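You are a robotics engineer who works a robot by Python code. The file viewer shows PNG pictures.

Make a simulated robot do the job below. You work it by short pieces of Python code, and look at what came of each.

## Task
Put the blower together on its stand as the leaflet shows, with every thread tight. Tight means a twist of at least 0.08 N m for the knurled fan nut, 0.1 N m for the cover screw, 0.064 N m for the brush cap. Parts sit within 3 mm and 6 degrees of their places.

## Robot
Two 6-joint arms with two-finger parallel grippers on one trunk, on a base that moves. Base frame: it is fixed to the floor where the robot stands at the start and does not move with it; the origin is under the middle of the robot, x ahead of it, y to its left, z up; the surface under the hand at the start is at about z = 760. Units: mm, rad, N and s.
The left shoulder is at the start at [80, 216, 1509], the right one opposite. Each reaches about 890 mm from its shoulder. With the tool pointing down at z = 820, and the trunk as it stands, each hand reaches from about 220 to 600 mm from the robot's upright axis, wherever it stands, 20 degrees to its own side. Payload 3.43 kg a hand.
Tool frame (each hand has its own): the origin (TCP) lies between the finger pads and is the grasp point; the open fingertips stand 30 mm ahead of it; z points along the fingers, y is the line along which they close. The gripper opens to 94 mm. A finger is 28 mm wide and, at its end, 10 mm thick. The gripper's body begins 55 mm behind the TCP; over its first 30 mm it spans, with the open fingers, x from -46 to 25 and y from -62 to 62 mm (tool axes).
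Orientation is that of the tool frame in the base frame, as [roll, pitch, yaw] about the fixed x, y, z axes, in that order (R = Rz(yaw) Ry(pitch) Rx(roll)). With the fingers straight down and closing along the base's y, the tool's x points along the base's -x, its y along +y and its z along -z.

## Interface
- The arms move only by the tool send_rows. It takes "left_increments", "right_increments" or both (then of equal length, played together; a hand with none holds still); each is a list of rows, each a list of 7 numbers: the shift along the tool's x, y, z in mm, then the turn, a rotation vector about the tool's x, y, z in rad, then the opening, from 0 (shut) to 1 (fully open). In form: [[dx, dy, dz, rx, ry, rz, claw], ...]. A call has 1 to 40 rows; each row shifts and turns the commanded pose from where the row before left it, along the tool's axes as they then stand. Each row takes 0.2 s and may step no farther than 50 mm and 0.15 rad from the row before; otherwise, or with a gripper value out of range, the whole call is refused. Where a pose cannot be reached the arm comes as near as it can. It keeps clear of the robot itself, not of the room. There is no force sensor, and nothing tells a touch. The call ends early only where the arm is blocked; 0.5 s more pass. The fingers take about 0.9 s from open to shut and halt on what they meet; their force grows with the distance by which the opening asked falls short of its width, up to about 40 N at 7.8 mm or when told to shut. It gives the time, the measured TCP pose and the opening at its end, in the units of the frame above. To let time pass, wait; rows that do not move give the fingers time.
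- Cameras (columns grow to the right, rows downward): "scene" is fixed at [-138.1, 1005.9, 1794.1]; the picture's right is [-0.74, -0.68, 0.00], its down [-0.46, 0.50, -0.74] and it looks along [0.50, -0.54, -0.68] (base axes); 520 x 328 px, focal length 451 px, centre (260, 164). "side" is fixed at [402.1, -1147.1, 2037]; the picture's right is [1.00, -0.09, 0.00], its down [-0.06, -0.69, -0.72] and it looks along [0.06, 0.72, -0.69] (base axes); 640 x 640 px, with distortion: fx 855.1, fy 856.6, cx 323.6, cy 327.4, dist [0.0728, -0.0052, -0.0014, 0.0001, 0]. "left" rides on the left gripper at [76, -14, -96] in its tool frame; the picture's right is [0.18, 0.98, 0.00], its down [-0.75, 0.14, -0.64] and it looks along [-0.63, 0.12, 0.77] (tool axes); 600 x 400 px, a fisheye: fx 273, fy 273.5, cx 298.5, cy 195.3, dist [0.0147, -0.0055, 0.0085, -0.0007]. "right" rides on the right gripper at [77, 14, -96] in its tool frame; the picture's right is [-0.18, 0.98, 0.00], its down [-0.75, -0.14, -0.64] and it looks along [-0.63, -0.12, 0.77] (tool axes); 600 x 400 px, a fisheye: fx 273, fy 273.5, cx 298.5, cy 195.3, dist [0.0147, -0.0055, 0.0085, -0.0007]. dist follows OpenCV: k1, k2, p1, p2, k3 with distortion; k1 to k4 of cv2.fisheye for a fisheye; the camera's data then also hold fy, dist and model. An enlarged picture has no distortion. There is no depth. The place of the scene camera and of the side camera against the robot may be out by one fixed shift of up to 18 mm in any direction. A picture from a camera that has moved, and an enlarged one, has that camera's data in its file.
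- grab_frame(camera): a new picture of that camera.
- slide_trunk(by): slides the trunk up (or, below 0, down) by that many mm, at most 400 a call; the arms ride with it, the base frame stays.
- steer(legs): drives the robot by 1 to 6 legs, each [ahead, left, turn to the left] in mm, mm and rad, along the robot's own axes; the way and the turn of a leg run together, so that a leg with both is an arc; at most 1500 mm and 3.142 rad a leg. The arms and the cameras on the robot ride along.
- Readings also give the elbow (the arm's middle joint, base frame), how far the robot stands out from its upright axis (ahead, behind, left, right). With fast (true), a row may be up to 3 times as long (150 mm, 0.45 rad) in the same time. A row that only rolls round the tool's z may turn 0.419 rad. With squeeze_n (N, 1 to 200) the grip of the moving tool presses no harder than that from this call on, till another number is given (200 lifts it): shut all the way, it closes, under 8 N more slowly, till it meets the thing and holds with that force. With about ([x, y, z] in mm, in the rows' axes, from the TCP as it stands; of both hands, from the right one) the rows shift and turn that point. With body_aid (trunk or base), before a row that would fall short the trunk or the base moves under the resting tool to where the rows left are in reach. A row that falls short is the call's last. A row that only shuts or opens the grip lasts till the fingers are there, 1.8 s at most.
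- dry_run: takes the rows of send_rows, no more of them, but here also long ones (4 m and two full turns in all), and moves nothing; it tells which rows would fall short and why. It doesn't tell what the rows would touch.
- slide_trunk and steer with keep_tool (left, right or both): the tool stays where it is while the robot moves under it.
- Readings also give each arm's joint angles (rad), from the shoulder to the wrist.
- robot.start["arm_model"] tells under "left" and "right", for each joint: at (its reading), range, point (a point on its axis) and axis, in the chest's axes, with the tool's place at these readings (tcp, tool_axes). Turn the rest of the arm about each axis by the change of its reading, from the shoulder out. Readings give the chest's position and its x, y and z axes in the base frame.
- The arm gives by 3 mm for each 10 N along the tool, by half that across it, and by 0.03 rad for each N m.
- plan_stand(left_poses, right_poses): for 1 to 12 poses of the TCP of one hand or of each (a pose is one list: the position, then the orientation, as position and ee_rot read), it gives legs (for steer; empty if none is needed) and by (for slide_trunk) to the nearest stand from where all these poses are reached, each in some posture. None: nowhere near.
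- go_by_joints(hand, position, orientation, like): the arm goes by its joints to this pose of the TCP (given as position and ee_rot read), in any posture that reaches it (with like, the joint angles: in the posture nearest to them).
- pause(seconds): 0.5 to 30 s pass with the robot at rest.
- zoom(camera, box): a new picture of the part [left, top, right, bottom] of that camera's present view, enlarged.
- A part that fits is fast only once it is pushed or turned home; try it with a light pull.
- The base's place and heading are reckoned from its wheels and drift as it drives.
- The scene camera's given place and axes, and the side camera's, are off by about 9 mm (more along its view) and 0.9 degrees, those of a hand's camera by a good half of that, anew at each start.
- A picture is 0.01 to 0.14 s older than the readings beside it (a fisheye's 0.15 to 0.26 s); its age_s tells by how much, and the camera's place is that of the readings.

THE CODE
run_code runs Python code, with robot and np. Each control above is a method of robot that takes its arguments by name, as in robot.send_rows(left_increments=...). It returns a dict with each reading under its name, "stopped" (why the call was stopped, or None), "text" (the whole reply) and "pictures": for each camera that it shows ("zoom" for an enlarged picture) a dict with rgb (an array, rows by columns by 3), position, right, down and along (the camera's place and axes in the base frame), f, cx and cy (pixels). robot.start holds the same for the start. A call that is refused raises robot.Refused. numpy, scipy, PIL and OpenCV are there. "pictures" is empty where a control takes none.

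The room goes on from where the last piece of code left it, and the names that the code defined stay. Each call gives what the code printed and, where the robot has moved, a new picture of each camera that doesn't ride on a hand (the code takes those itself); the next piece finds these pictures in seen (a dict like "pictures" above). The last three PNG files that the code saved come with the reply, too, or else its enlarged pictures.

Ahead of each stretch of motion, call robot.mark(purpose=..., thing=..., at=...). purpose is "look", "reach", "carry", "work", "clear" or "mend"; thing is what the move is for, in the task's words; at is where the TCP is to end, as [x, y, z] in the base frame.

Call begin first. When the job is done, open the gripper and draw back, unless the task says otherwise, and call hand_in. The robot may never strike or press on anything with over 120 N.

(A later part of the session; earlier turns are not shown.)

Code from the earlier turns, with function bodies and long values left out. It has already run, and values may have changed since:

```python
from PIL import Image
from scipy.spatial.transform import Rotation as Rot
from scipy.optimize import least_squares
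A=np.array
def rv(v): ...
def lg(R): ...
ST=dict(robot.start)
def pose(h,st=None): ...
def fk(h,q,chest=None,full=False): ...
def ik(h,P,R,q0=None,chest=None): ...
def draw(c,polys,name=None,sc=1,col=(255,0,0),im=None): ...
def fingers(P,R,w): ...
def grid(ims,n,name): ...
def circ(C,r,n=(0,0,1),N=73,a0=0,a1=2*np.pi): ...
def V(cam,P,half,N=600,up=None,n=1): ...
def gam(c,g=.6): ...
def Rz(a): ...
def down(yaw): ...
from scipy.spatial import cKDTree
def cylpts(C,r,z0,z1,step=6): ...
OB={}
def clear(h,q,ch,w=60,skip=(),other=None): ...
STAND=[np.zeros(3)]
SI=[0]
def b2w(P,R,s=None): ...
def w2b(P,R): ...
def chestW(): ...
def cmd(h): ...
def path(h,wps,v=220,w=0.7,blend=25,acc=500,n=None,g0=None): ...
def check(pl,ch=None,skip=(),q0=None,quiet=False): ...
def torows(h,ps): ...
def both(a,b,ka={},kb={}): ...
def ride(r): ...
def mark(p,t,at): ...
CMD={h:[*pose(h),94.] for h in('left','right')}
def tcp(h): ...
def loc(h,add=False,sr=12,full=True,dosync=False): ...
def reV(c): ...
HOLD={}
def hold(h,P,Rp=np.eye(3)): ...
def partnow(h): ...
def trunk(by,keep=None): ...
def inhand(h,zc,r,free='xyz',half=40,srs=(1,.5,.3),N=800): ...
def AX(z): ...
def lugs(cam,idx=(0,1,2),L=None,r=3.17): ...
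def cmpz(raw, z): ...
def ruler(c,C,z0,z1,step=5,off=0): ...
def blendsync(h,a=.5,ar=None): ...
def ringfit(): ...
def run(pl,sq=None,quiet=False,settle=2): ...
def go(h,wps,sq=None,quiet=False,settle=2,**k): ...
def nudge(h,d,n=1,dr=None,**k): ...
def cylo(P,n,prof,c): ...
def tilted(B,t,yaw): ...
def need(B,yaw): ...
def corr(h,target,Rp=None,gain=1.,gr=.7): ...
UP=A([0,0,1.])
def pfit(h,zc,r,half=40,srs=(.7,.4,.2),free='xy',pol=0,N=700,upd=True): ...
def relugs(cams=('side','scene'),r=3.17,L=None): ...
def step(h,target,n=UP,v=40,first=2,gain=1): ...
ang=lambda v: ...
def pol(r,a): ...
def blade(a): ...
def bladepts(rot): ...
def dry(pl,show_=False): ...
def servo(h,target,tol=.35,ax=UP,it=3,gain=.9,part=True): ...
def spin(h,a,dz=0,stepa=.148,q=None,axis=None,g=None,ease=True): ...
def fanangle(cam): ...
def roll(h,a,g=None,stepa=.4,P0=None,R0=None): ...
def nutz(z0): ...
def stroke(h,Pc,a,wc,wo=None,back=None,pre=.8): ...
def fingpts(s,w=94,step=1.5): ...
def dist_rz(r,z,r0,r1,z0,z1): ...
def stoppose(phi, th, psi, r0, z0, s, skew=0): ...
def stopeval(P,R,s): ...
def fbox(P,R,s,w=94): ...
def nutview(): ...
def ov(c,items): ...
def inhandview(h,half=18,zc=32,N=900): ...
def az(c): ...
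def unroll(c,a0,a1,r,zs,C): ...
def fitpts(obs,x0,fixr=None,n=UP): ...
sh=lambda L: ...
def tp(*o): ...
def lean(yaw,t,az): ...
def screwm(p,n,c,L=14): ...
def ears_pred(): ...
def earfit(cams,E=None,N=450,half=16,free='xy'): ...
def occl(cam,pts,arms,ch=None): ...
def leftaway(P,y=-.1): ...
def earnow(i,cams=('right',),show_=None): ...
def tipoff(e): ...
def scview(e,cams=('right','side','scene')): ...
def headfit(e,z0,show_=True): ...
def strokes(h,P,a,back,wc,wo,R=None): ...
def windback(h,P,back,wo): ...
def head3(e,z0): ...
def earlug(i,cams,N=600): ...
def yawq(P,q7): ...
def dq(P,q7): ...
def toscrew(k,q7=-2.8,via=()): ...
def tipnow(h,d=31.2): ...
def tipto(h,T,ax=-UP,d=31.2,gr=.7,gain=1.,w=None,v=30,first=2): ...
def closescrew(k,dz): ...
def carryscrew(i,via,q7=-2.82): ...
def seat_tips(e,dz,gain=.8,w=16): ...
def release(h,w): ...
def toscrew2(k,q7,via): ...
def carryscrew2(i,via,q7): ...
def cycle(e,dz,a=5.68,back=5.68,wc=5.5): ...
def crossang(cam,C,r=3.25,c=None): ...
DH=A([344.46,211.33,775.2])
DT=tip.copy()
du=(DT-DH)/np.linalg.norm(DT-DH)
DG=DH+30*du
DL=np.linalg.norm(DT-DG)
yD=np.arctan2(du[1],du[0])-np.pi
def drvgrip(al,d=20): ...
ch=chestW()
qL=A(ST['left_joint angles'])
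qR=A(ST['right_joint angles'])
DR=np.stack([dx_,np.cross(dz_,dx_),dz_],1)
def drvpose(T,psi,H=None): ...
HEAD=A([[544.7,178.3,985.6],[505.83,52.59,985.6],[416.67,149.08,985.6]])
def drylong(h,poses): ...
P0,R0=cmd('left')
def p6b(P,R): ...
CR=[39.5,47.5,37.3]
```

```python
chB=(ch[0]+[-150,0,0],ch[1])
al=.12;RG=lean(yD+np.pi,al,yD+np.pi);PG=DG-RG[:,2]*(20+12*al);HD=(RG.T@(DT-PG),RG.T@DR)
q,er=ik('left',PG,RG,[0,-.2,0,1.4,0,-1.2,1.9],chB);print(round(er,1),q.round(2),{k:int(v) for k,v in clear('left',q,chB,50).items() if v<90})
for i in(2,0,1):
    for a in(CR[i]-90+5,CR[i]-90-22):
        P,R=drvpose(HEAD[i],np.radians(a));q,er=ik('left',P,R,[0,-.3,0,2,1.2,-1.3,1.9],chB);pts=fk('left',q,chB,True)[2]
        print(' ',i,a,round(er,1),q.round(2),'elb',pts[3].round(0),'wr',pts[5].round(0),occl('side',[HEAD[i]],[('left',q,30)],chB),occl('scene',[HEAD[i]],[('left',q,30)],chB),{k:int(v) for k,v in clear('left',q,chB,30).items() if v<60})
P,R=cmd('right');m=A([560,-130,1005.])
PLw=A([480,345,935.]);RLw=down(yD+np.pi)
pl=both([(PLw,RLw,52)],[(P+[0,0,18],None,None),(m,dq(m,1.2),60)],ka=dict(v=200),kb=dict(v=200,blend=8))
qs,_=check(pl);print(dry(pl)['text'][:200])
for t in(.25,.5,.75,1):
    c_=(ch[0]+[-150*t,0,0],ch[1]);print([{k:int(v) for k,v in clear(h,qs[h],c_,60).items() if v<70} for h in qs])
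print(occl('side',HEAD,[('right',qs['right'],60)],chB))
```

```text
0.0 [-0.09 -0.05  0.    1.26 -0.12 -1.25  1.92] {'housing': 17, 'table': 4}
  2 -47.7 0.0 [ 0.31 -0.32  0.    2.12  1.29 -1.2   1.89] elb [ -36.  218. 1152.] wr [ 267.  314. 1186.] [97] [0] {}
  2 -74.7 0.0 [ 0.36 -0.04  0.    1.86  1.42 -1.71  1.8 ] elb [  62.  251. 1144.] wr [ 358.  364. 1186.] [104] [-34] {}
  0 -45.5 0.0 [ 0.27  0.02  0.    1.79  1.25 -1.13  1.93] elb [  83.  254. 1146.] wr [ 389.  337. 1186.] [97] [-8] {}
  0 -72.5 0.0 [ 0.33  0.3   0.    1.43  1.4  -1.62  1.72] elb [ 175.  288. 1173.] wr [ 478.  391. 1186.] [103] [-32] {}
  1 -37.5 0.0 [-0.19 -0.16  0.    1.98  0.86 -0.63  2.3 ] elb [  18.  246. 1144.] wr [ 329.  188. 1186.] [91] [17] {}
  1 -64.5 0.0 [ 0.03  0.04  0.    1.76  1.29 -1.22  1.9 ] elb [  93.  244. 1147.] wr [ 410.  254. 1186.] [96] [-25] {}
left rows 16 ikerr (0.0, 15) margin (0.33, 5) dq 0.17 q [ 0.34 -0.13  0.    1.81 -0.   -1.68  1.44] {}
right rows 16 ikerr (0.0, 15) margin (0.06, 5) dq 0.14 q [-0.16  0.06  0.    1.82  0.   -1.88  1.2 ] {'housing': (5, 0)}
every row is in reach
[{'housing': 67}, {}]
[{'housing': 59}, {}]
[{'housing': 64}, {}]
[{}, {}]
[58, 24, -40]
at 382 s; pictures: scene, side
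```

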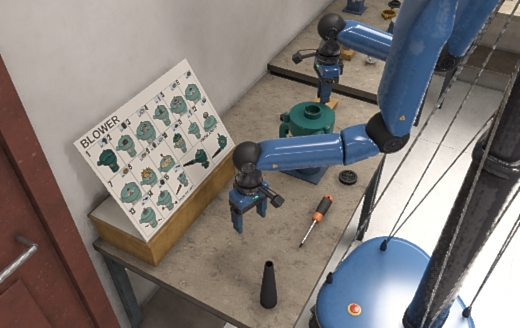

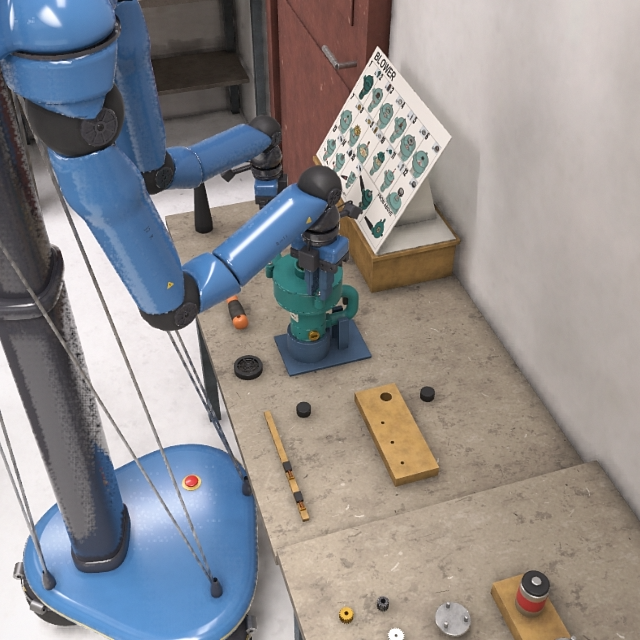

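```python
m1=A([525,-60,1010.]);m=A([515,-125,890.])
pl=both([(PLw,RLw,52)],[(P+[0,0,18],None,None),(m1,dq(m1,2.2),40),(m,dq(m,1.0),76)],ka=dict(v=200),kb=dict(v=200,blend=8))
qs,_=check(pl);print(occl('side',HEAD,[('right',qs['right'],76)],chB),[{k:int(v) for k,v in clear(h,qs[h],chB,76).items() if v<70} for h in qs])
mark('reach','screwdriver',PG)
run(pl)
r=robot.steer(legs=[[-150,0,0]]);print(r['text'][:900]);ride(r)
```

```text
left rows 16 ikerr (0.0, 15) margin (0.33, 5) dq 0.17 q [ 0.34 -0.13  0.    1.81 -0.   -1.68  1.44] {}
right rows 16 ikerr (0.0, 15) margin (0.06, 5) dq 0.18 q [-0.19 -0.06  0.    1.6   0.   -1.53  1.  ] {'housing': (7, 0)}
[138, 86, 53] [{}, {}]
left t 386.4 pos [478.9 343.5 934.3] err [-1.1 -1.5 -0.7] [-0. -8.  4.] w 52.6 q [ 0.34 -0.14  0.    1.82  0.   -1.67  1.45] chest z 1507.4
right t 386.4 pos [ 514.9 -126.9  890.8] err [-0.1 -1.9  0.8] [ 3. -2.  1.] w 75.7 q [-0.19 -0.06  0.    1.6   0.   -1.54  0.99] chest z 1507.4
time_s: 388.4
left_position: [328.0, 344.7, 934.3]
left_ee_rot: [-3.134, -0.003, -1.349]
left_grip_width: 52.6
left_joint angles: [0.34, -0.14, 0.0, 1.815, 0.003, -1.669, 1.449]
left_elbow: [26.1, 236.3, 1142.7]
right_position: [365.4, -125.9, 892.4]
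right_ee_rot: [3.138, -0.001, 2.345]
right_grip_width: 75.7
right_joint angles: [-0.187, -0.065, 0.0, 1.602, 0.003, -1.536, 0.991]
right_elbow: [53.4, -187.7, 1143.2]
trunk travel left (down, up): [-839.0, 1.0]
robot x, y, heading: [-38.0, 27.2, 0.003]
stands out: [455.0, 379.0, 366.0, 336.0]
chest position: [-39.0, 25.0, 1507.6]
chest axes: [[1.0, 0.0055, 0.0012], [-0.0055, 1.0, -0.0001], [-0.0012, 0.0001, 1.0]]
at 388 s; pictures: scene, side
```

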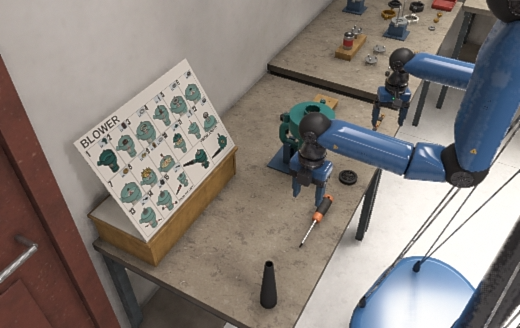

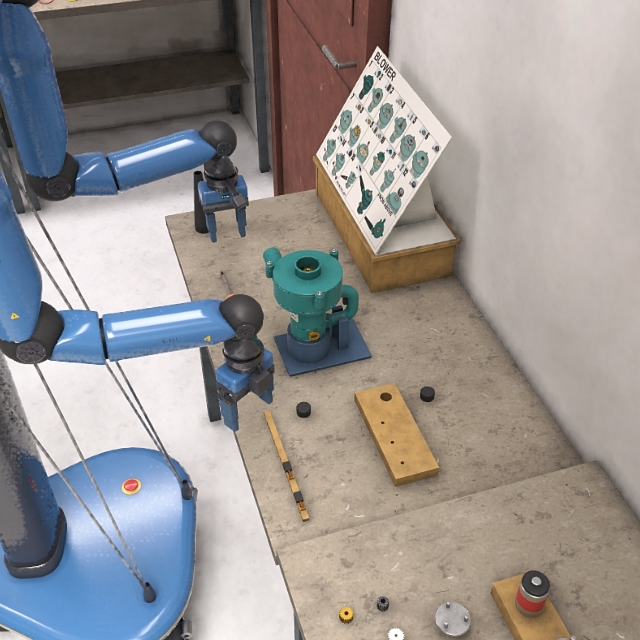

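```python
def restand():
    STAND.append(STAND[SI[0]].copy());SI[0]=len(STAND)-1
    for it in range(2):
        o=[]
        for h in('left','right'):
            loc(h,sr=30 if it==0 else 12);o.append((pose(h),tcp(h)))
        def f(s):
            r=[]
            for (p,R),(P,Rw) in o:
                a,b=b2w(p,R,s);r+=list((a-P)[:2]/.9)+[lg(b@Rw.T)[2]/.002]
            return r
        STAND[-1]=least_squares(f,STAND[-1],x_scale=[1,1,1e-3]).x;print('stand',STAND[-1]*[1,1,1e3])
    for h in('left','right'):
        loc(h);CMD[h]=[*w2b(*tcp(h)),CMD[h][2]]
restand()
ims=[]
for i in range(3):
    ph,C_,im=crossang('side',HEAD[i]);ims.append(im);HEAD[i]=C_
grid(ims,3,'a.png')
```

```text
loc left (194, 0.11, array([0.06, 0.04, 0.05])) d [-1.72 -1.15  0.3 ] [ 0.4 -0.4  2.2] tcp [329.86 344.51 935.56] -cmd [-0.16 -0.08  1.26] [0.  0.1 1. ]
loc right (181, 0.19, array([0.03, 0.04, 0.05])) d [-0.25  1.24  0.43] [-1.   0.5 -2.9] tcp [ 366.58 -124.63  891.45] -cmd [-0.19  1.43 -0.95] [ 0.7  1.5 -2. ]
stand [ 1.55   0.292 -1.76 ]
loc left (191, 0.1, array([0.05, 0.04, 0.05])) d [-1.62 -1.82  0.3 ] [ 0.4 -0.4  2.5] tcp [329.87 344.52 935.56] -cmd [-0.07 -0.76  1.26] [0.  0.1 1.3]
loc right (183, 0.22, array([0.03, 0.04, 0.05])) d [0.04 0.56 0.46] [-0.9  0.7 -2.5] tcp [ 366.61 -124.64  891.48] -cmd [ 0.1   0.75 -0.92] [ 0.8  1.7 -1.6]
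stand [ 1.567  0.288 -1.756]
loc left (205, 0.1, array([0.05, 0.04, 0.05])) d [-1.66 -1.82  0.32] [ 0.4 -0.4  2.5] tcp [329.84 344.51 935.57] -cmd [-0.11 -0.76  1.27] [-0.   0.1  1.3]
loc right (182, 0.21, array([0.03, 0.04, 0.05])) d [0.   0.61 0.47] [-1.1  0.6 -2.6] tcp [ 366.59 -124.6   891.49] -cmd [ 0.07  0.79 -0.91] [ 0.5  1.6 -1.7]
side cross 40.3 C [544.35 178.26 985.6 ]
side cross 46.6 C [505.7   52.57 985.6 ]
side cross 38.1 C [416.13 148.91 985.6 ]
at 388 s; pictures: a.png
```

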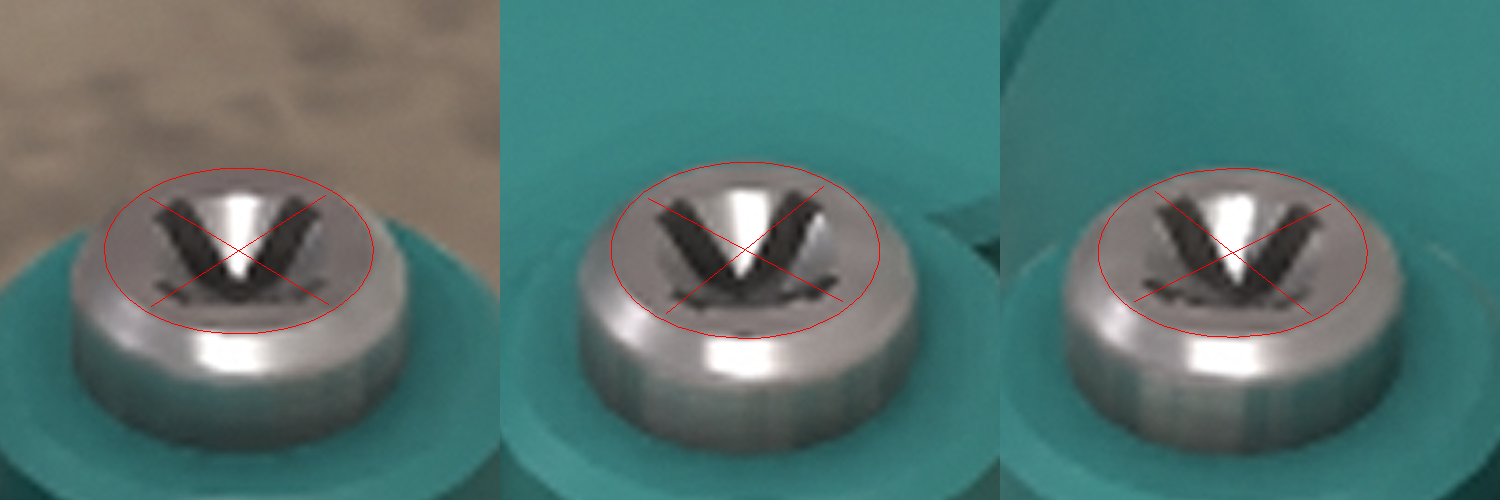

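```python
CR=[40.3,46.6,38.1]
ct=V('left',DT-du*5,12,600);chd=V('left',DG+du*15,70,900)
cs2=V('side',DT-du*5,12,600,up=[0,0,1]);cs3=V('scene',DT-du*5,12,600,up=[0,0,1])
def drvm(T,R,c):
    o=[A([T,T+R[:,2]*200])]+cylo(T,R[:,2],[(4,100,3)],c)
    for a in(0,90,180,270):
        v=R@pol(1,a);o.append(A([T+v*.6,T+R[:,2]*4+v*3,T+R[:,2]*12+v*3]))
    return o
sq=lambda z:A([DT+DR@[a*15.5,b*15.5,z] for a,b in((1,1),(1,-1),(-1,-1),(-1,1),(1,1))])
o=Image.new('RGB',(1800,1200));o.paste(draw(gam(chd,.7),drvm(DT,DR,chd)+[sq(DL),sq(DL+14),sq(DL-14)]),(0,0))
for k,(c,xy) in enumerate(zip((ct,cs2,cs3),((900,0),(900,600),(0,900)))):
    im=draw(gam(c,.5),[x for x in drvm(DT,DR,c)[1:3]]+[DT[None]]);o.paste(im if k<2 else im.resize((300,300)),xy)
o.save('a.png')
```

```text
at 388 s; pictures: a.png
```

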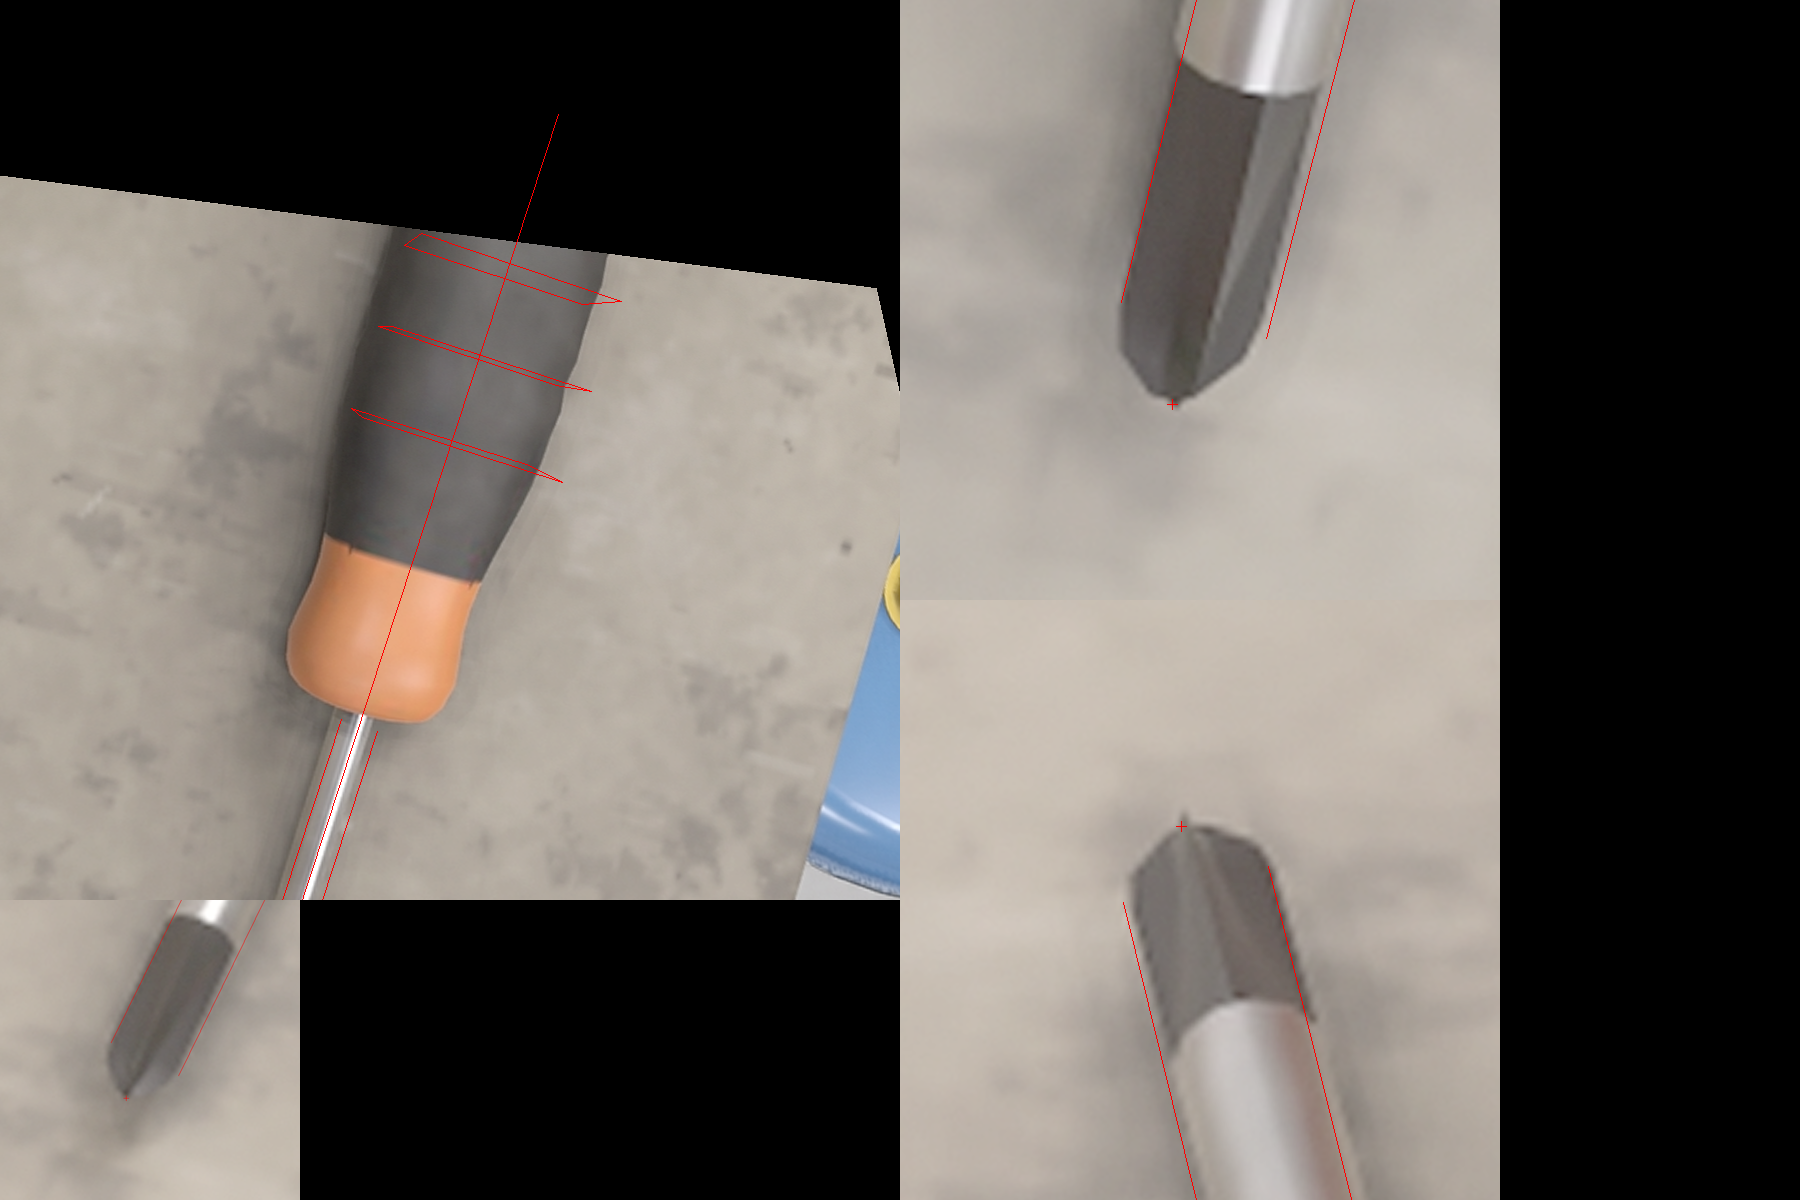

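```python
DH2=DH+2.0*A([.975,.213,0]);du=(DT-DH2)/np.linalg.norm(DT-DH2);DG=DH2+31*du;yD=np.arctan2(du[1],du[0])-np.pi
dz_=-du;dx_=UP-(UP@dz_)*dz_;dx_/=np.linalg.norm(dx_);DR=np.stack([dx_,np.cross(dz_,dx_),dz_],1)
RG=lean(yD+np.pi,al,yD+np.pi);PG=DG-RG[:,2]*(20+12*al)
pl={'left':path('left',[(PG+[-4,14,55],RG,50),(PG+[0,0,2.5],None,None)],v=150,blend=18)};check(pl);run(pl);loc('left')
c=V('left',DG,50,700);c2=V('side',DG,50,700,up=[0,0,1])
grid([draw(gam(c,.7),fingers(*tcp('left'),50)+[A([DT,DH2])]),c2],2,'a.png');print(tcp('left')[0]-PG)
```

```text
left rows 8 ikerr (0.0, 7) margin (0.41, 5) dq 0.12 q [-0.09 -0.05  0.    1.27 -0.12 -1.26  1.92] {'housing': (12, 5), 'table': (6, 7)}
left t 390.4 pos [340.5 241.2 795.1] err [ 0.4  1.7 -2.1] [ 2.  2. -5.] w 50.4 q [-0.09 -0.05  0.    1.26 -0.12 -1.26  1.92] chest z 1507.1
loc left (86, 0.15, array([0.04, 0.04, 0.05])) d [-3.61 -1.17  0.44] [1.1 2.4 1.2] tcp [339.81 240.49 795.76] -cmd [-0.26  1.07 -1.46] [ 1.5  2.5 -3.2]
[-0.262  1.071  1.038]
at 390 s; pictures: scene, side, a.png
```

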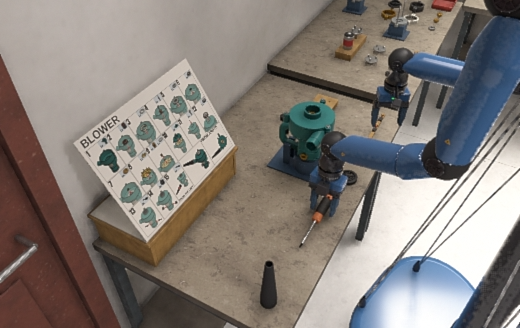

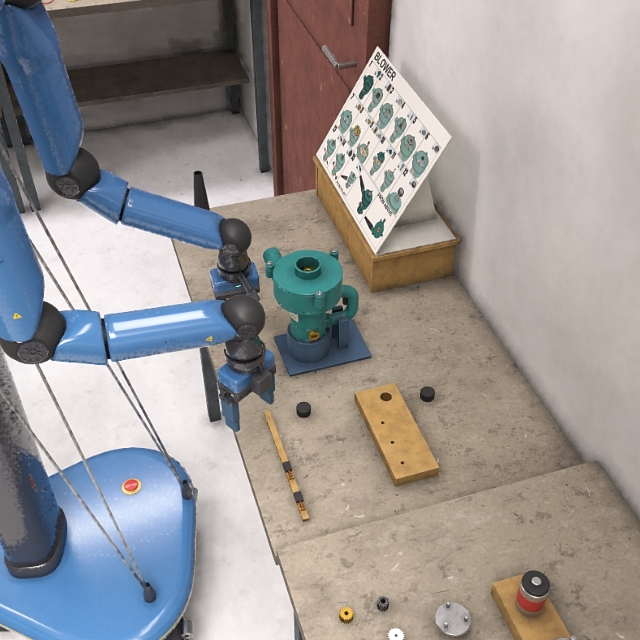

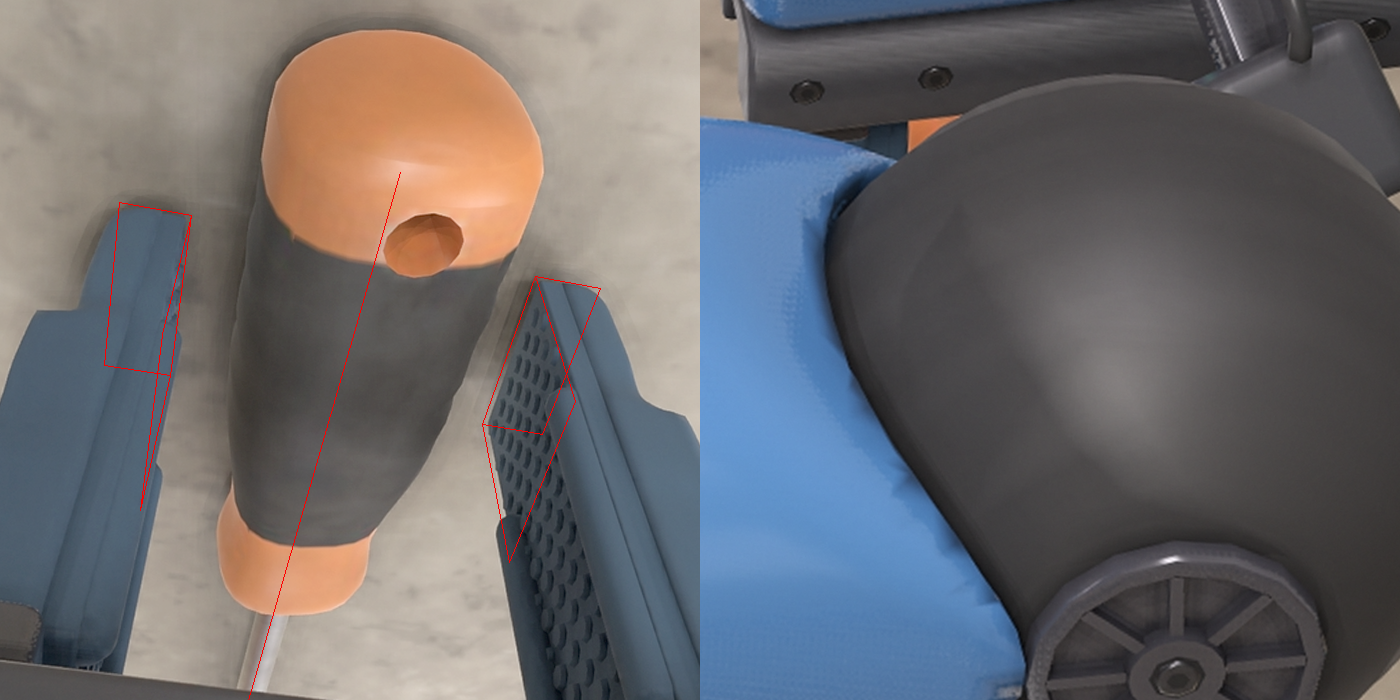

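```python
P,R=cmd('left');P=P+[-.5,-.5,-2]
run({'left':[(P,R,44),(P,R,34),(P,R,26.5),(P,R,26.5)]});loc('left')
PICK=(cmd('left'),tcp('left'))
cs_=[V(c,DT-du*5,14,600,up=[0,0,1]) for c in('side','scene')];c=V('left',DG+du*20,50,600)
grid([draw(gam(x,.6),drvm(DT,DR,x)[1:3]+[DT[None]]) for x in cs_+[c]],3,'a.png')
```

```text
left t 392.1 pos [339.7 241.8 793.7] err [ 0.1  2.8 -1.5] [ 2.  2. -5.] w 32.8 q [-0.09 -0.04  0.    1.25 -0.12 -1.25  1.92] chest z 1507.1
loc left (84, 0.14, array([0.04, 0.04, 0.07])) d [-2.21 -1.62  0.37] [-1.9 -1.5  0.6] tcp [339.78 240.29 793.68] -cmd [ 0.21  1.37 -1.53] [-0.8 -0.3 -3.4]
at 392 s; pictures: scene, side, a.png
```

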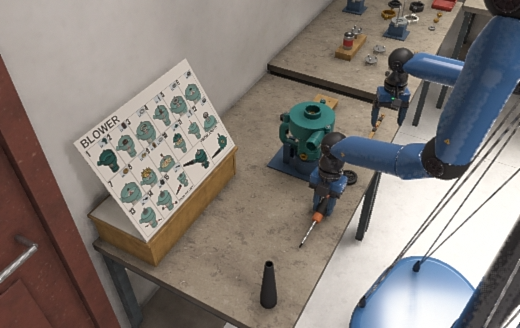

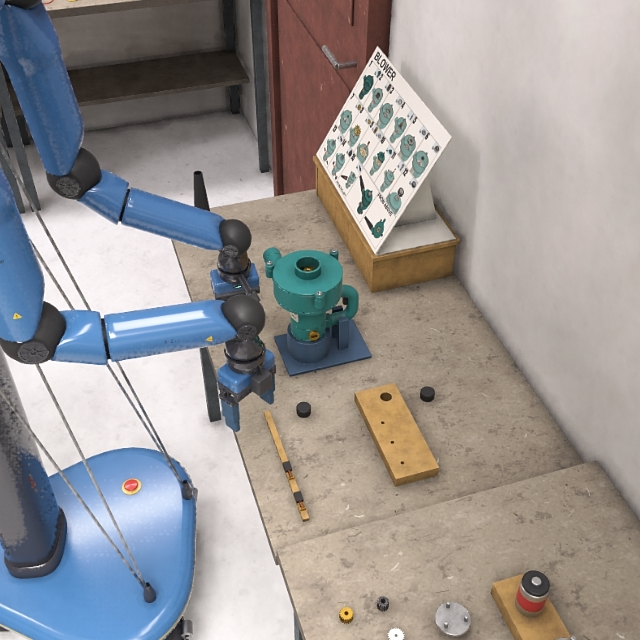

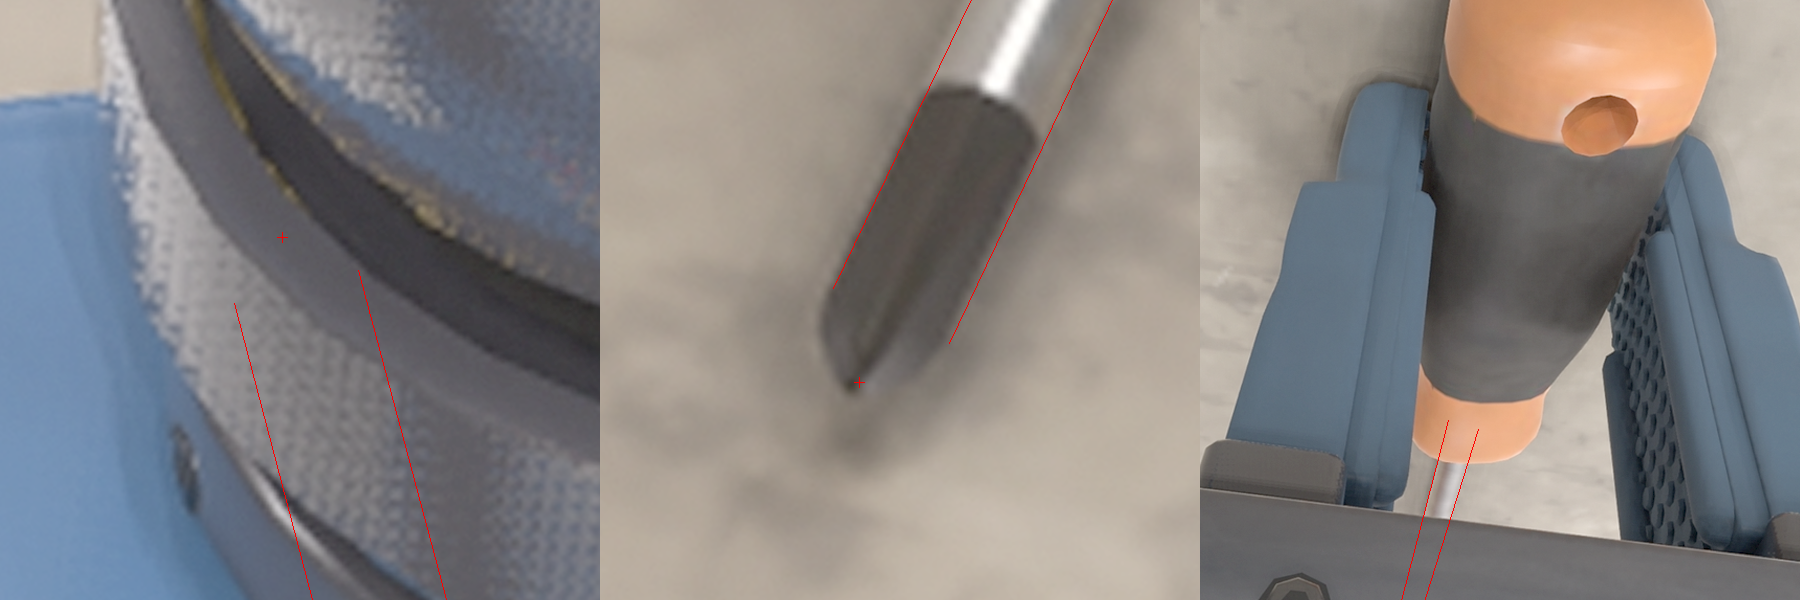

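```python
hold('left',DT+du*.4,DR);HD=HOLD['left']
def toolclear(h,ps,pts):
    t={k:cKDTree(v) for k,v in OB.items()};q,Q=HOLD[h];o={}
    for P,R,g in ps:
        X=(pts@Q.T+q)@R.T+P
        for k in t: o[k]=min(o.get(k,1e9),t[k].query(X)[0].min())
        o['table']=min(o.get('table',1e9),X[:,2].min()-759)
    return {k:round(v,1) for k,v in o.items() if v<60}
DPTS=np.vstack([cylpts([0,0],3,3,100,4),cylpts([0,0],17,100,203,6),[[0,0,0]]])
def Rmix(R0,R1,t): return R0@rv(lg(R0.T@R1)*t)
P,R=cmd('left');psi=np.radians(CR[2]-90+5)
P1,R1=drvpose(HEAD[2]+[0,0,9],psi);P2,_=drvpose(HEAD[2]+[-12,14,32],psi)
wp=[(P+[0,3,30],None,None),(A([335,275,920.]),Rmix(R,R1,.25),None),(A([345,260,1080.]),Rmix(R,R1,.7),None),(P2,R1,None),(P1,None,None)]
pl={'left':path('left',wp,v=200,blend=22)};check(pl);print(toolclear('left',pl['left'][1:],DPTS),dry(pl)['text'][:300])
```

```text
hold left [-156.64    0.46   48.34] [ 0.985 -0.003 -0.175]
left rows 15 ikerr (0.0, 14) margin (0.31, 5) dq 0.17 q [ 0.29 -0.34  0.    2.15  1.27 -1.18  1.91] {'housing': (10, 1), 'table': (14, 0)}
{'housing': np.float64(14.8), 'table': np.float64(31.1)} left hand would fall short: row 10, 11, 12, 13, 14, 15 (row 10: the arm would meet the robot's body; short by 11.0 mm and 0.052 rad; another posture of the arm reaches the last pose; with body_aid the robot looks for a place from which the rows are in reach)
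at 392 s; pictures: scene, side
```

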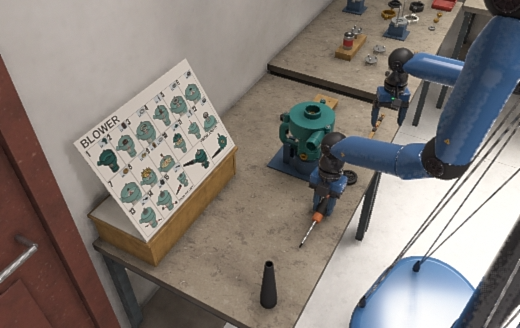

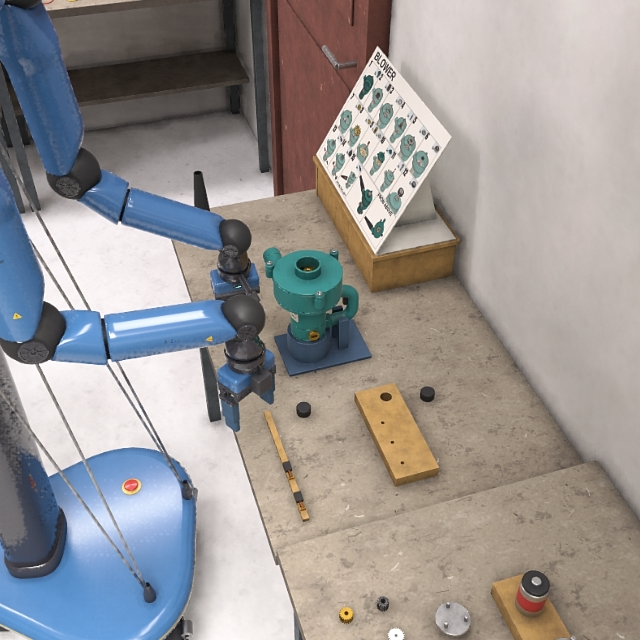

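```python
def elbows(h,ps,ch=None):
    ch=ch or chestW();q=A(ST[h+'_joint angles']);o=[]
    for P,R,g in ps:
        q,er=ik(h,P,R,q,ch);E=fk(h,q,ch,True)[2][3]-ch[0];o.append((int(E[0]),int(E[1]),int(E[2])))
    return o
print(elbows('left',pl['left']))
for w1,w2 in(([345,275,920.],[365,235,1095.]),([345,268,930.],[380,225,1110.])):
    P2,_=drvpose(HEAD[2]+[0,0,30],psi)
    wp=[(P+[0,3,30],None,None),(A(w1),Rmix(R,R1,.2),None),(A(w2),Rmix(R,R1,.6),None),(P2,R1,None),(P1,None,None)]
    pl={'left':path('left',wp,v=200,blend=22)};check(pl);print(elbows('left',pl['left'])[6:],toolclear('left',pl['left'][1:],DPTS),dry(pl)['text'][:200])
```

```text
[(93, 214, -363), (77, 215, -364), (54, 214, -363), (39, 207, -361), (31, 200, -360), (27, 194, -359), (25, 189, -359), (24, 183, -358), (25, 179, -358), (23, 176, -357), (15, 175, -356), (7, 177, -354), (-1, 182, -353), (-2, 188, -353), (-2, 191, -354)]
left rows 15 ikerr (0.0, 14) margin (0.3, 5) dq 0.18 q [ 0.29 -0.34  0.    2.15  1.27 -1.18  1.91] {'housing': (9, 1), 'table': (14, 0)}
[(36, 199, -361), (35, 197, -361), (34, 195, -360), (29, 193, -359), (21, 190, -358), (13, 189, -357), (4, 190, -355), (0, 191, -354), (-2, 191, -354)] {'housing': np.float64(14.8), 'table': np.float64(32.5)} every row is in reach
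left rows 16 ikerr (0.0, 15) margin (0.29, 5) dq 0.18 q [ 0.29 -0.34  0.    2.15  1.27 -1.18  1.91] {'housing': (10, 1), 'table': (13, 0)}
[(42, 204, -362), (44, 203, -362), (47, 203, -362), (45, 202, -362), (36, 198, -361), (26, 195, -359), (15, 192, -357), (5, 191, -355), (0, 191, -354), (-2, 191, -354)] {'housing': np.float64(14.8), 'table': np.float64(30.4)} every row is in reach
at 392 s; pictures: scene, side
```

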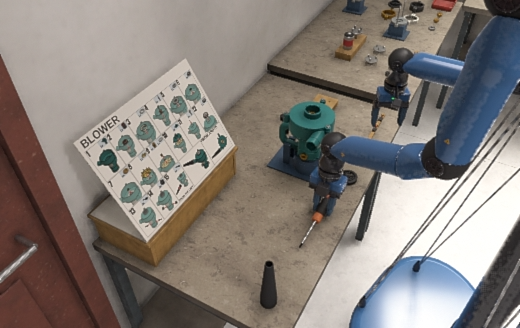

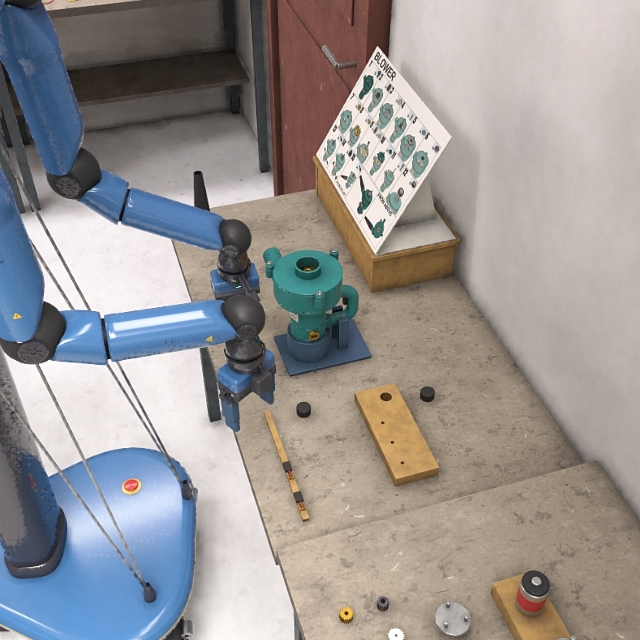

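```python
wp=[(P+[-5,6,30],None,None),(A([340,272,930.]),Rmix(R,R1,.2),None),(A([380,225,1110.]),Rmix(R,R1,.6),None),(P2,R1,None),(P1,None,None)]
pl={'left':path('left',wp,v=200,blend=22)};check(pl);print(toolclear('left',pl['left'][1:],DPTS))
mark('carry','screwdriver',P1)
run(pl,settle=3);loc('left')
def drvview(i,half=14,cams=('side','scene')):
    T,Rp=partnow('left');print('tip-head',(T-HEAD[i]).round(2),'axis',Rp[:,2].round(4),'wing',round(np.degrees(np.arctan2(Rp[1,0],Rp[0,0]))%90,1))
    cs_=[V(c,HEAD[i]+[0,0,5],half,600,up=[0,0,1]) for c in cams];cb=V('side',HEAD[i]+[0,0,90],115,600,up=[0,0,1])
    grid([draw(gam(c,.6),drvm(T,Rp,c)[1:3]+[T[None],circ(HEAD[i],4.3)]) for c in cs_]+[draw(cb,drvm(T,Rp,cb)[:1])],3,'a.png');return cs_+[cb]
cs_=drvview(2)
```

```text
left rows 16 ikerr (0.0, 15) margin (0.29, 5) dq 0.18 q [ 0.29 -0.34  0.    2.15  1.27 -1.18  1.91] {'housing': (14, 0), 'table': (13, 0)}
{'housing': np.float64(14.8), 'table': np.float64(30.1)}
left t 396.0 pos [ 403.5  165.2 1156.5] err [ 1.2  1.7 -0.8] [-2.  5. -4.] w 32.8 q [ 0.3  -0.33  0.    2.14  1.28 -1.19  1.91] chest z 1507.1
loc left (59, 0.14, array([0.34, 0.23, 0.32])) d [-3.98 -0.62 -2.67] [-2.1 -0.5 -0.7] tcp [ 401.9   166.42 1155.35] -cmd [-0.41  2.87 -1.94] [-6.   2.6 -5. ]
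tip-head [-0.92  1.83  7.11] axis [0.003 0.006 1.   ] wing 42.8
at 396 s; pictures: scene, side, a.png
```

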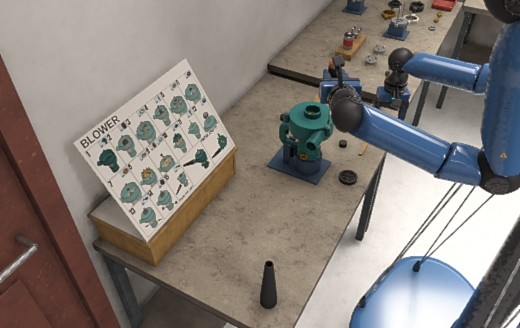

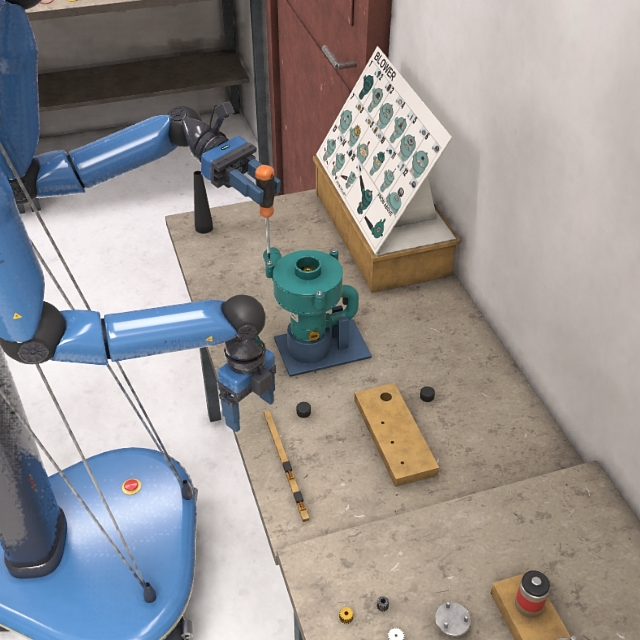

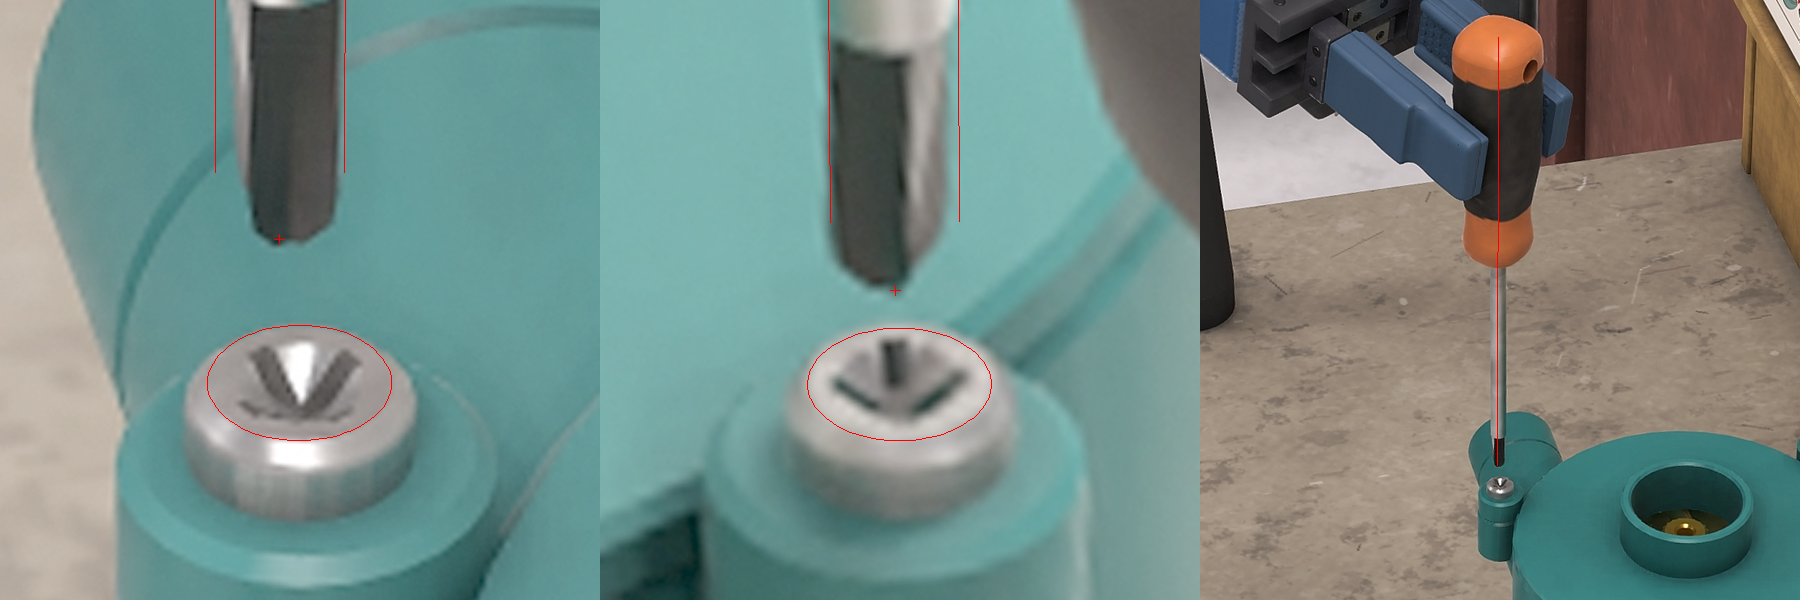

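```python
T,Rp=partnow('left');hold('left',T+[.4,0,0],Rp@Rz(np.radians(4)))
def drvto(T,ang,n=3,gr=.7):
    P1,R1=corr('left',T,Rz(np.radians(ang)+np.pi),gr=1.);P0,R0=cmd('left')
    return [(P0+(P1-P0)*t,Rmix(R0,R1,t),CMD['left'][2]) for t in np.linspace(0,1,n+1)[1:]]
mark('work','cover screw',cmd('left')[0]-[0,0,10])
run({'left':drvto(HEAD[2]+[0,0,1.],CR[2]-90+2)},settle=3);loc('left');cs_=drvview(2)
```

```text
hold left [-156.6     0.16   48.6 ] [ 0.985 -0.003 -0.175]
left t 397.3 pos [ 405.5  163.7 1150.3] err [ 1.3  1.4 -0.9] [-4.  0.  4.] w 32.8 q [ 0.33 -0.27  0.    2.08  1.32 -1.32  1.86] chest z 1507.1
loc left (211, 0.13, array([0.11, 0.13, 0.13])) d [-3.16  0.88 -2.26] [-0.1 -0.6 -0.8] tcp [ 403.66  165.21 1150.47] -cmd [-0.56  2.92 -0.76] [-5.4  1.1  1.6]
tip-head [0.32 0.16 2.2 ] axis [-0.002 -0.     1.   ] wing 40.5
at 397 s; pictures: scene, side, a.png
```

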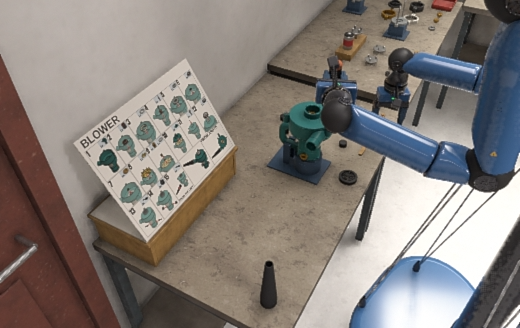

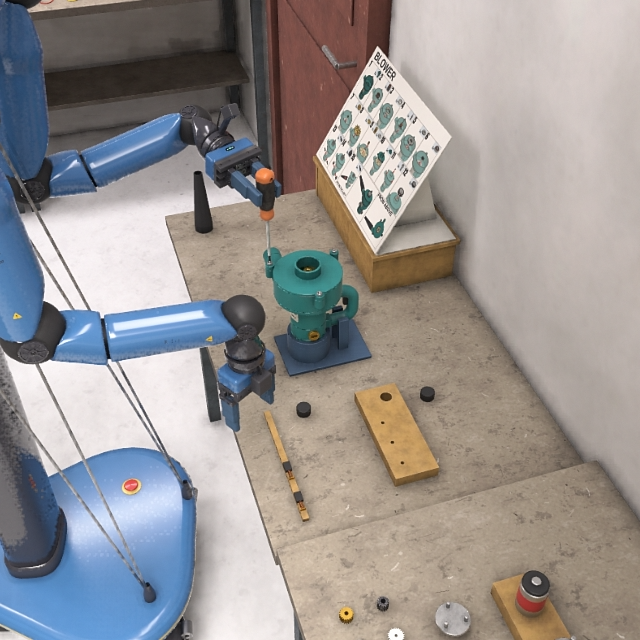

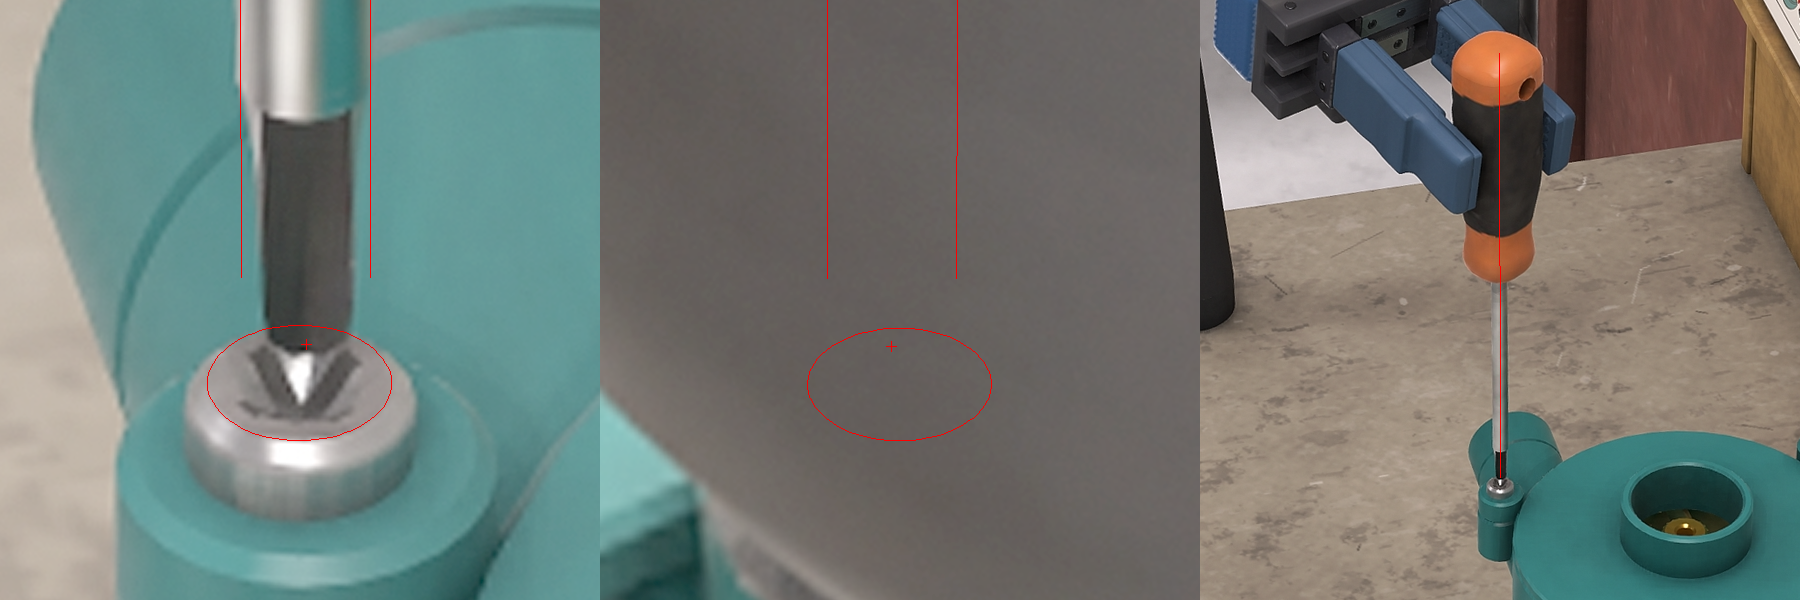

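```python
T,Rp=partnow('left');hold('left',T+[-.1,0,-.2],Rp@Rz(np.radians(7.5)))
a=drvto(HEAD[2]+[0,0,.3],CR[2]-90+1,n=2);P,R,g=a[-1]
run({'left':a+[(P-[0,0,z],R,g) for z in(1.5,3,4.5)]},settle=3);loc('left');cs_=drvview(2)
```

```text
hold left [-156.8     0.24   48.58] [ 0.985 -0.003 -0.175]
left t 399.0 pos [ 408.9  166.  1146.1] err [1.9 2.2 1. ] [-5.  3. -2.] w 32.8 q [ 0.35 -0.17  0.    1.98  1.37 -1.49  1.82] chest z 1506.5
loc left (241, 0.12, array([0.09, 0.12, 0.11])) d [-1.53  0.93 -1.96] [-1.8  1.3 -0.6] tcp [ 406.61  167.3  1145.49] -cmd [-0.39  3.43  0.44] [-8.8  2.8 -0.4]
tip-head [-0.01 -0.09 -2.94] axis [0.001 0.004 1.   ] wing 39.0
at 399 s; pictures: scene, side, a.png
```

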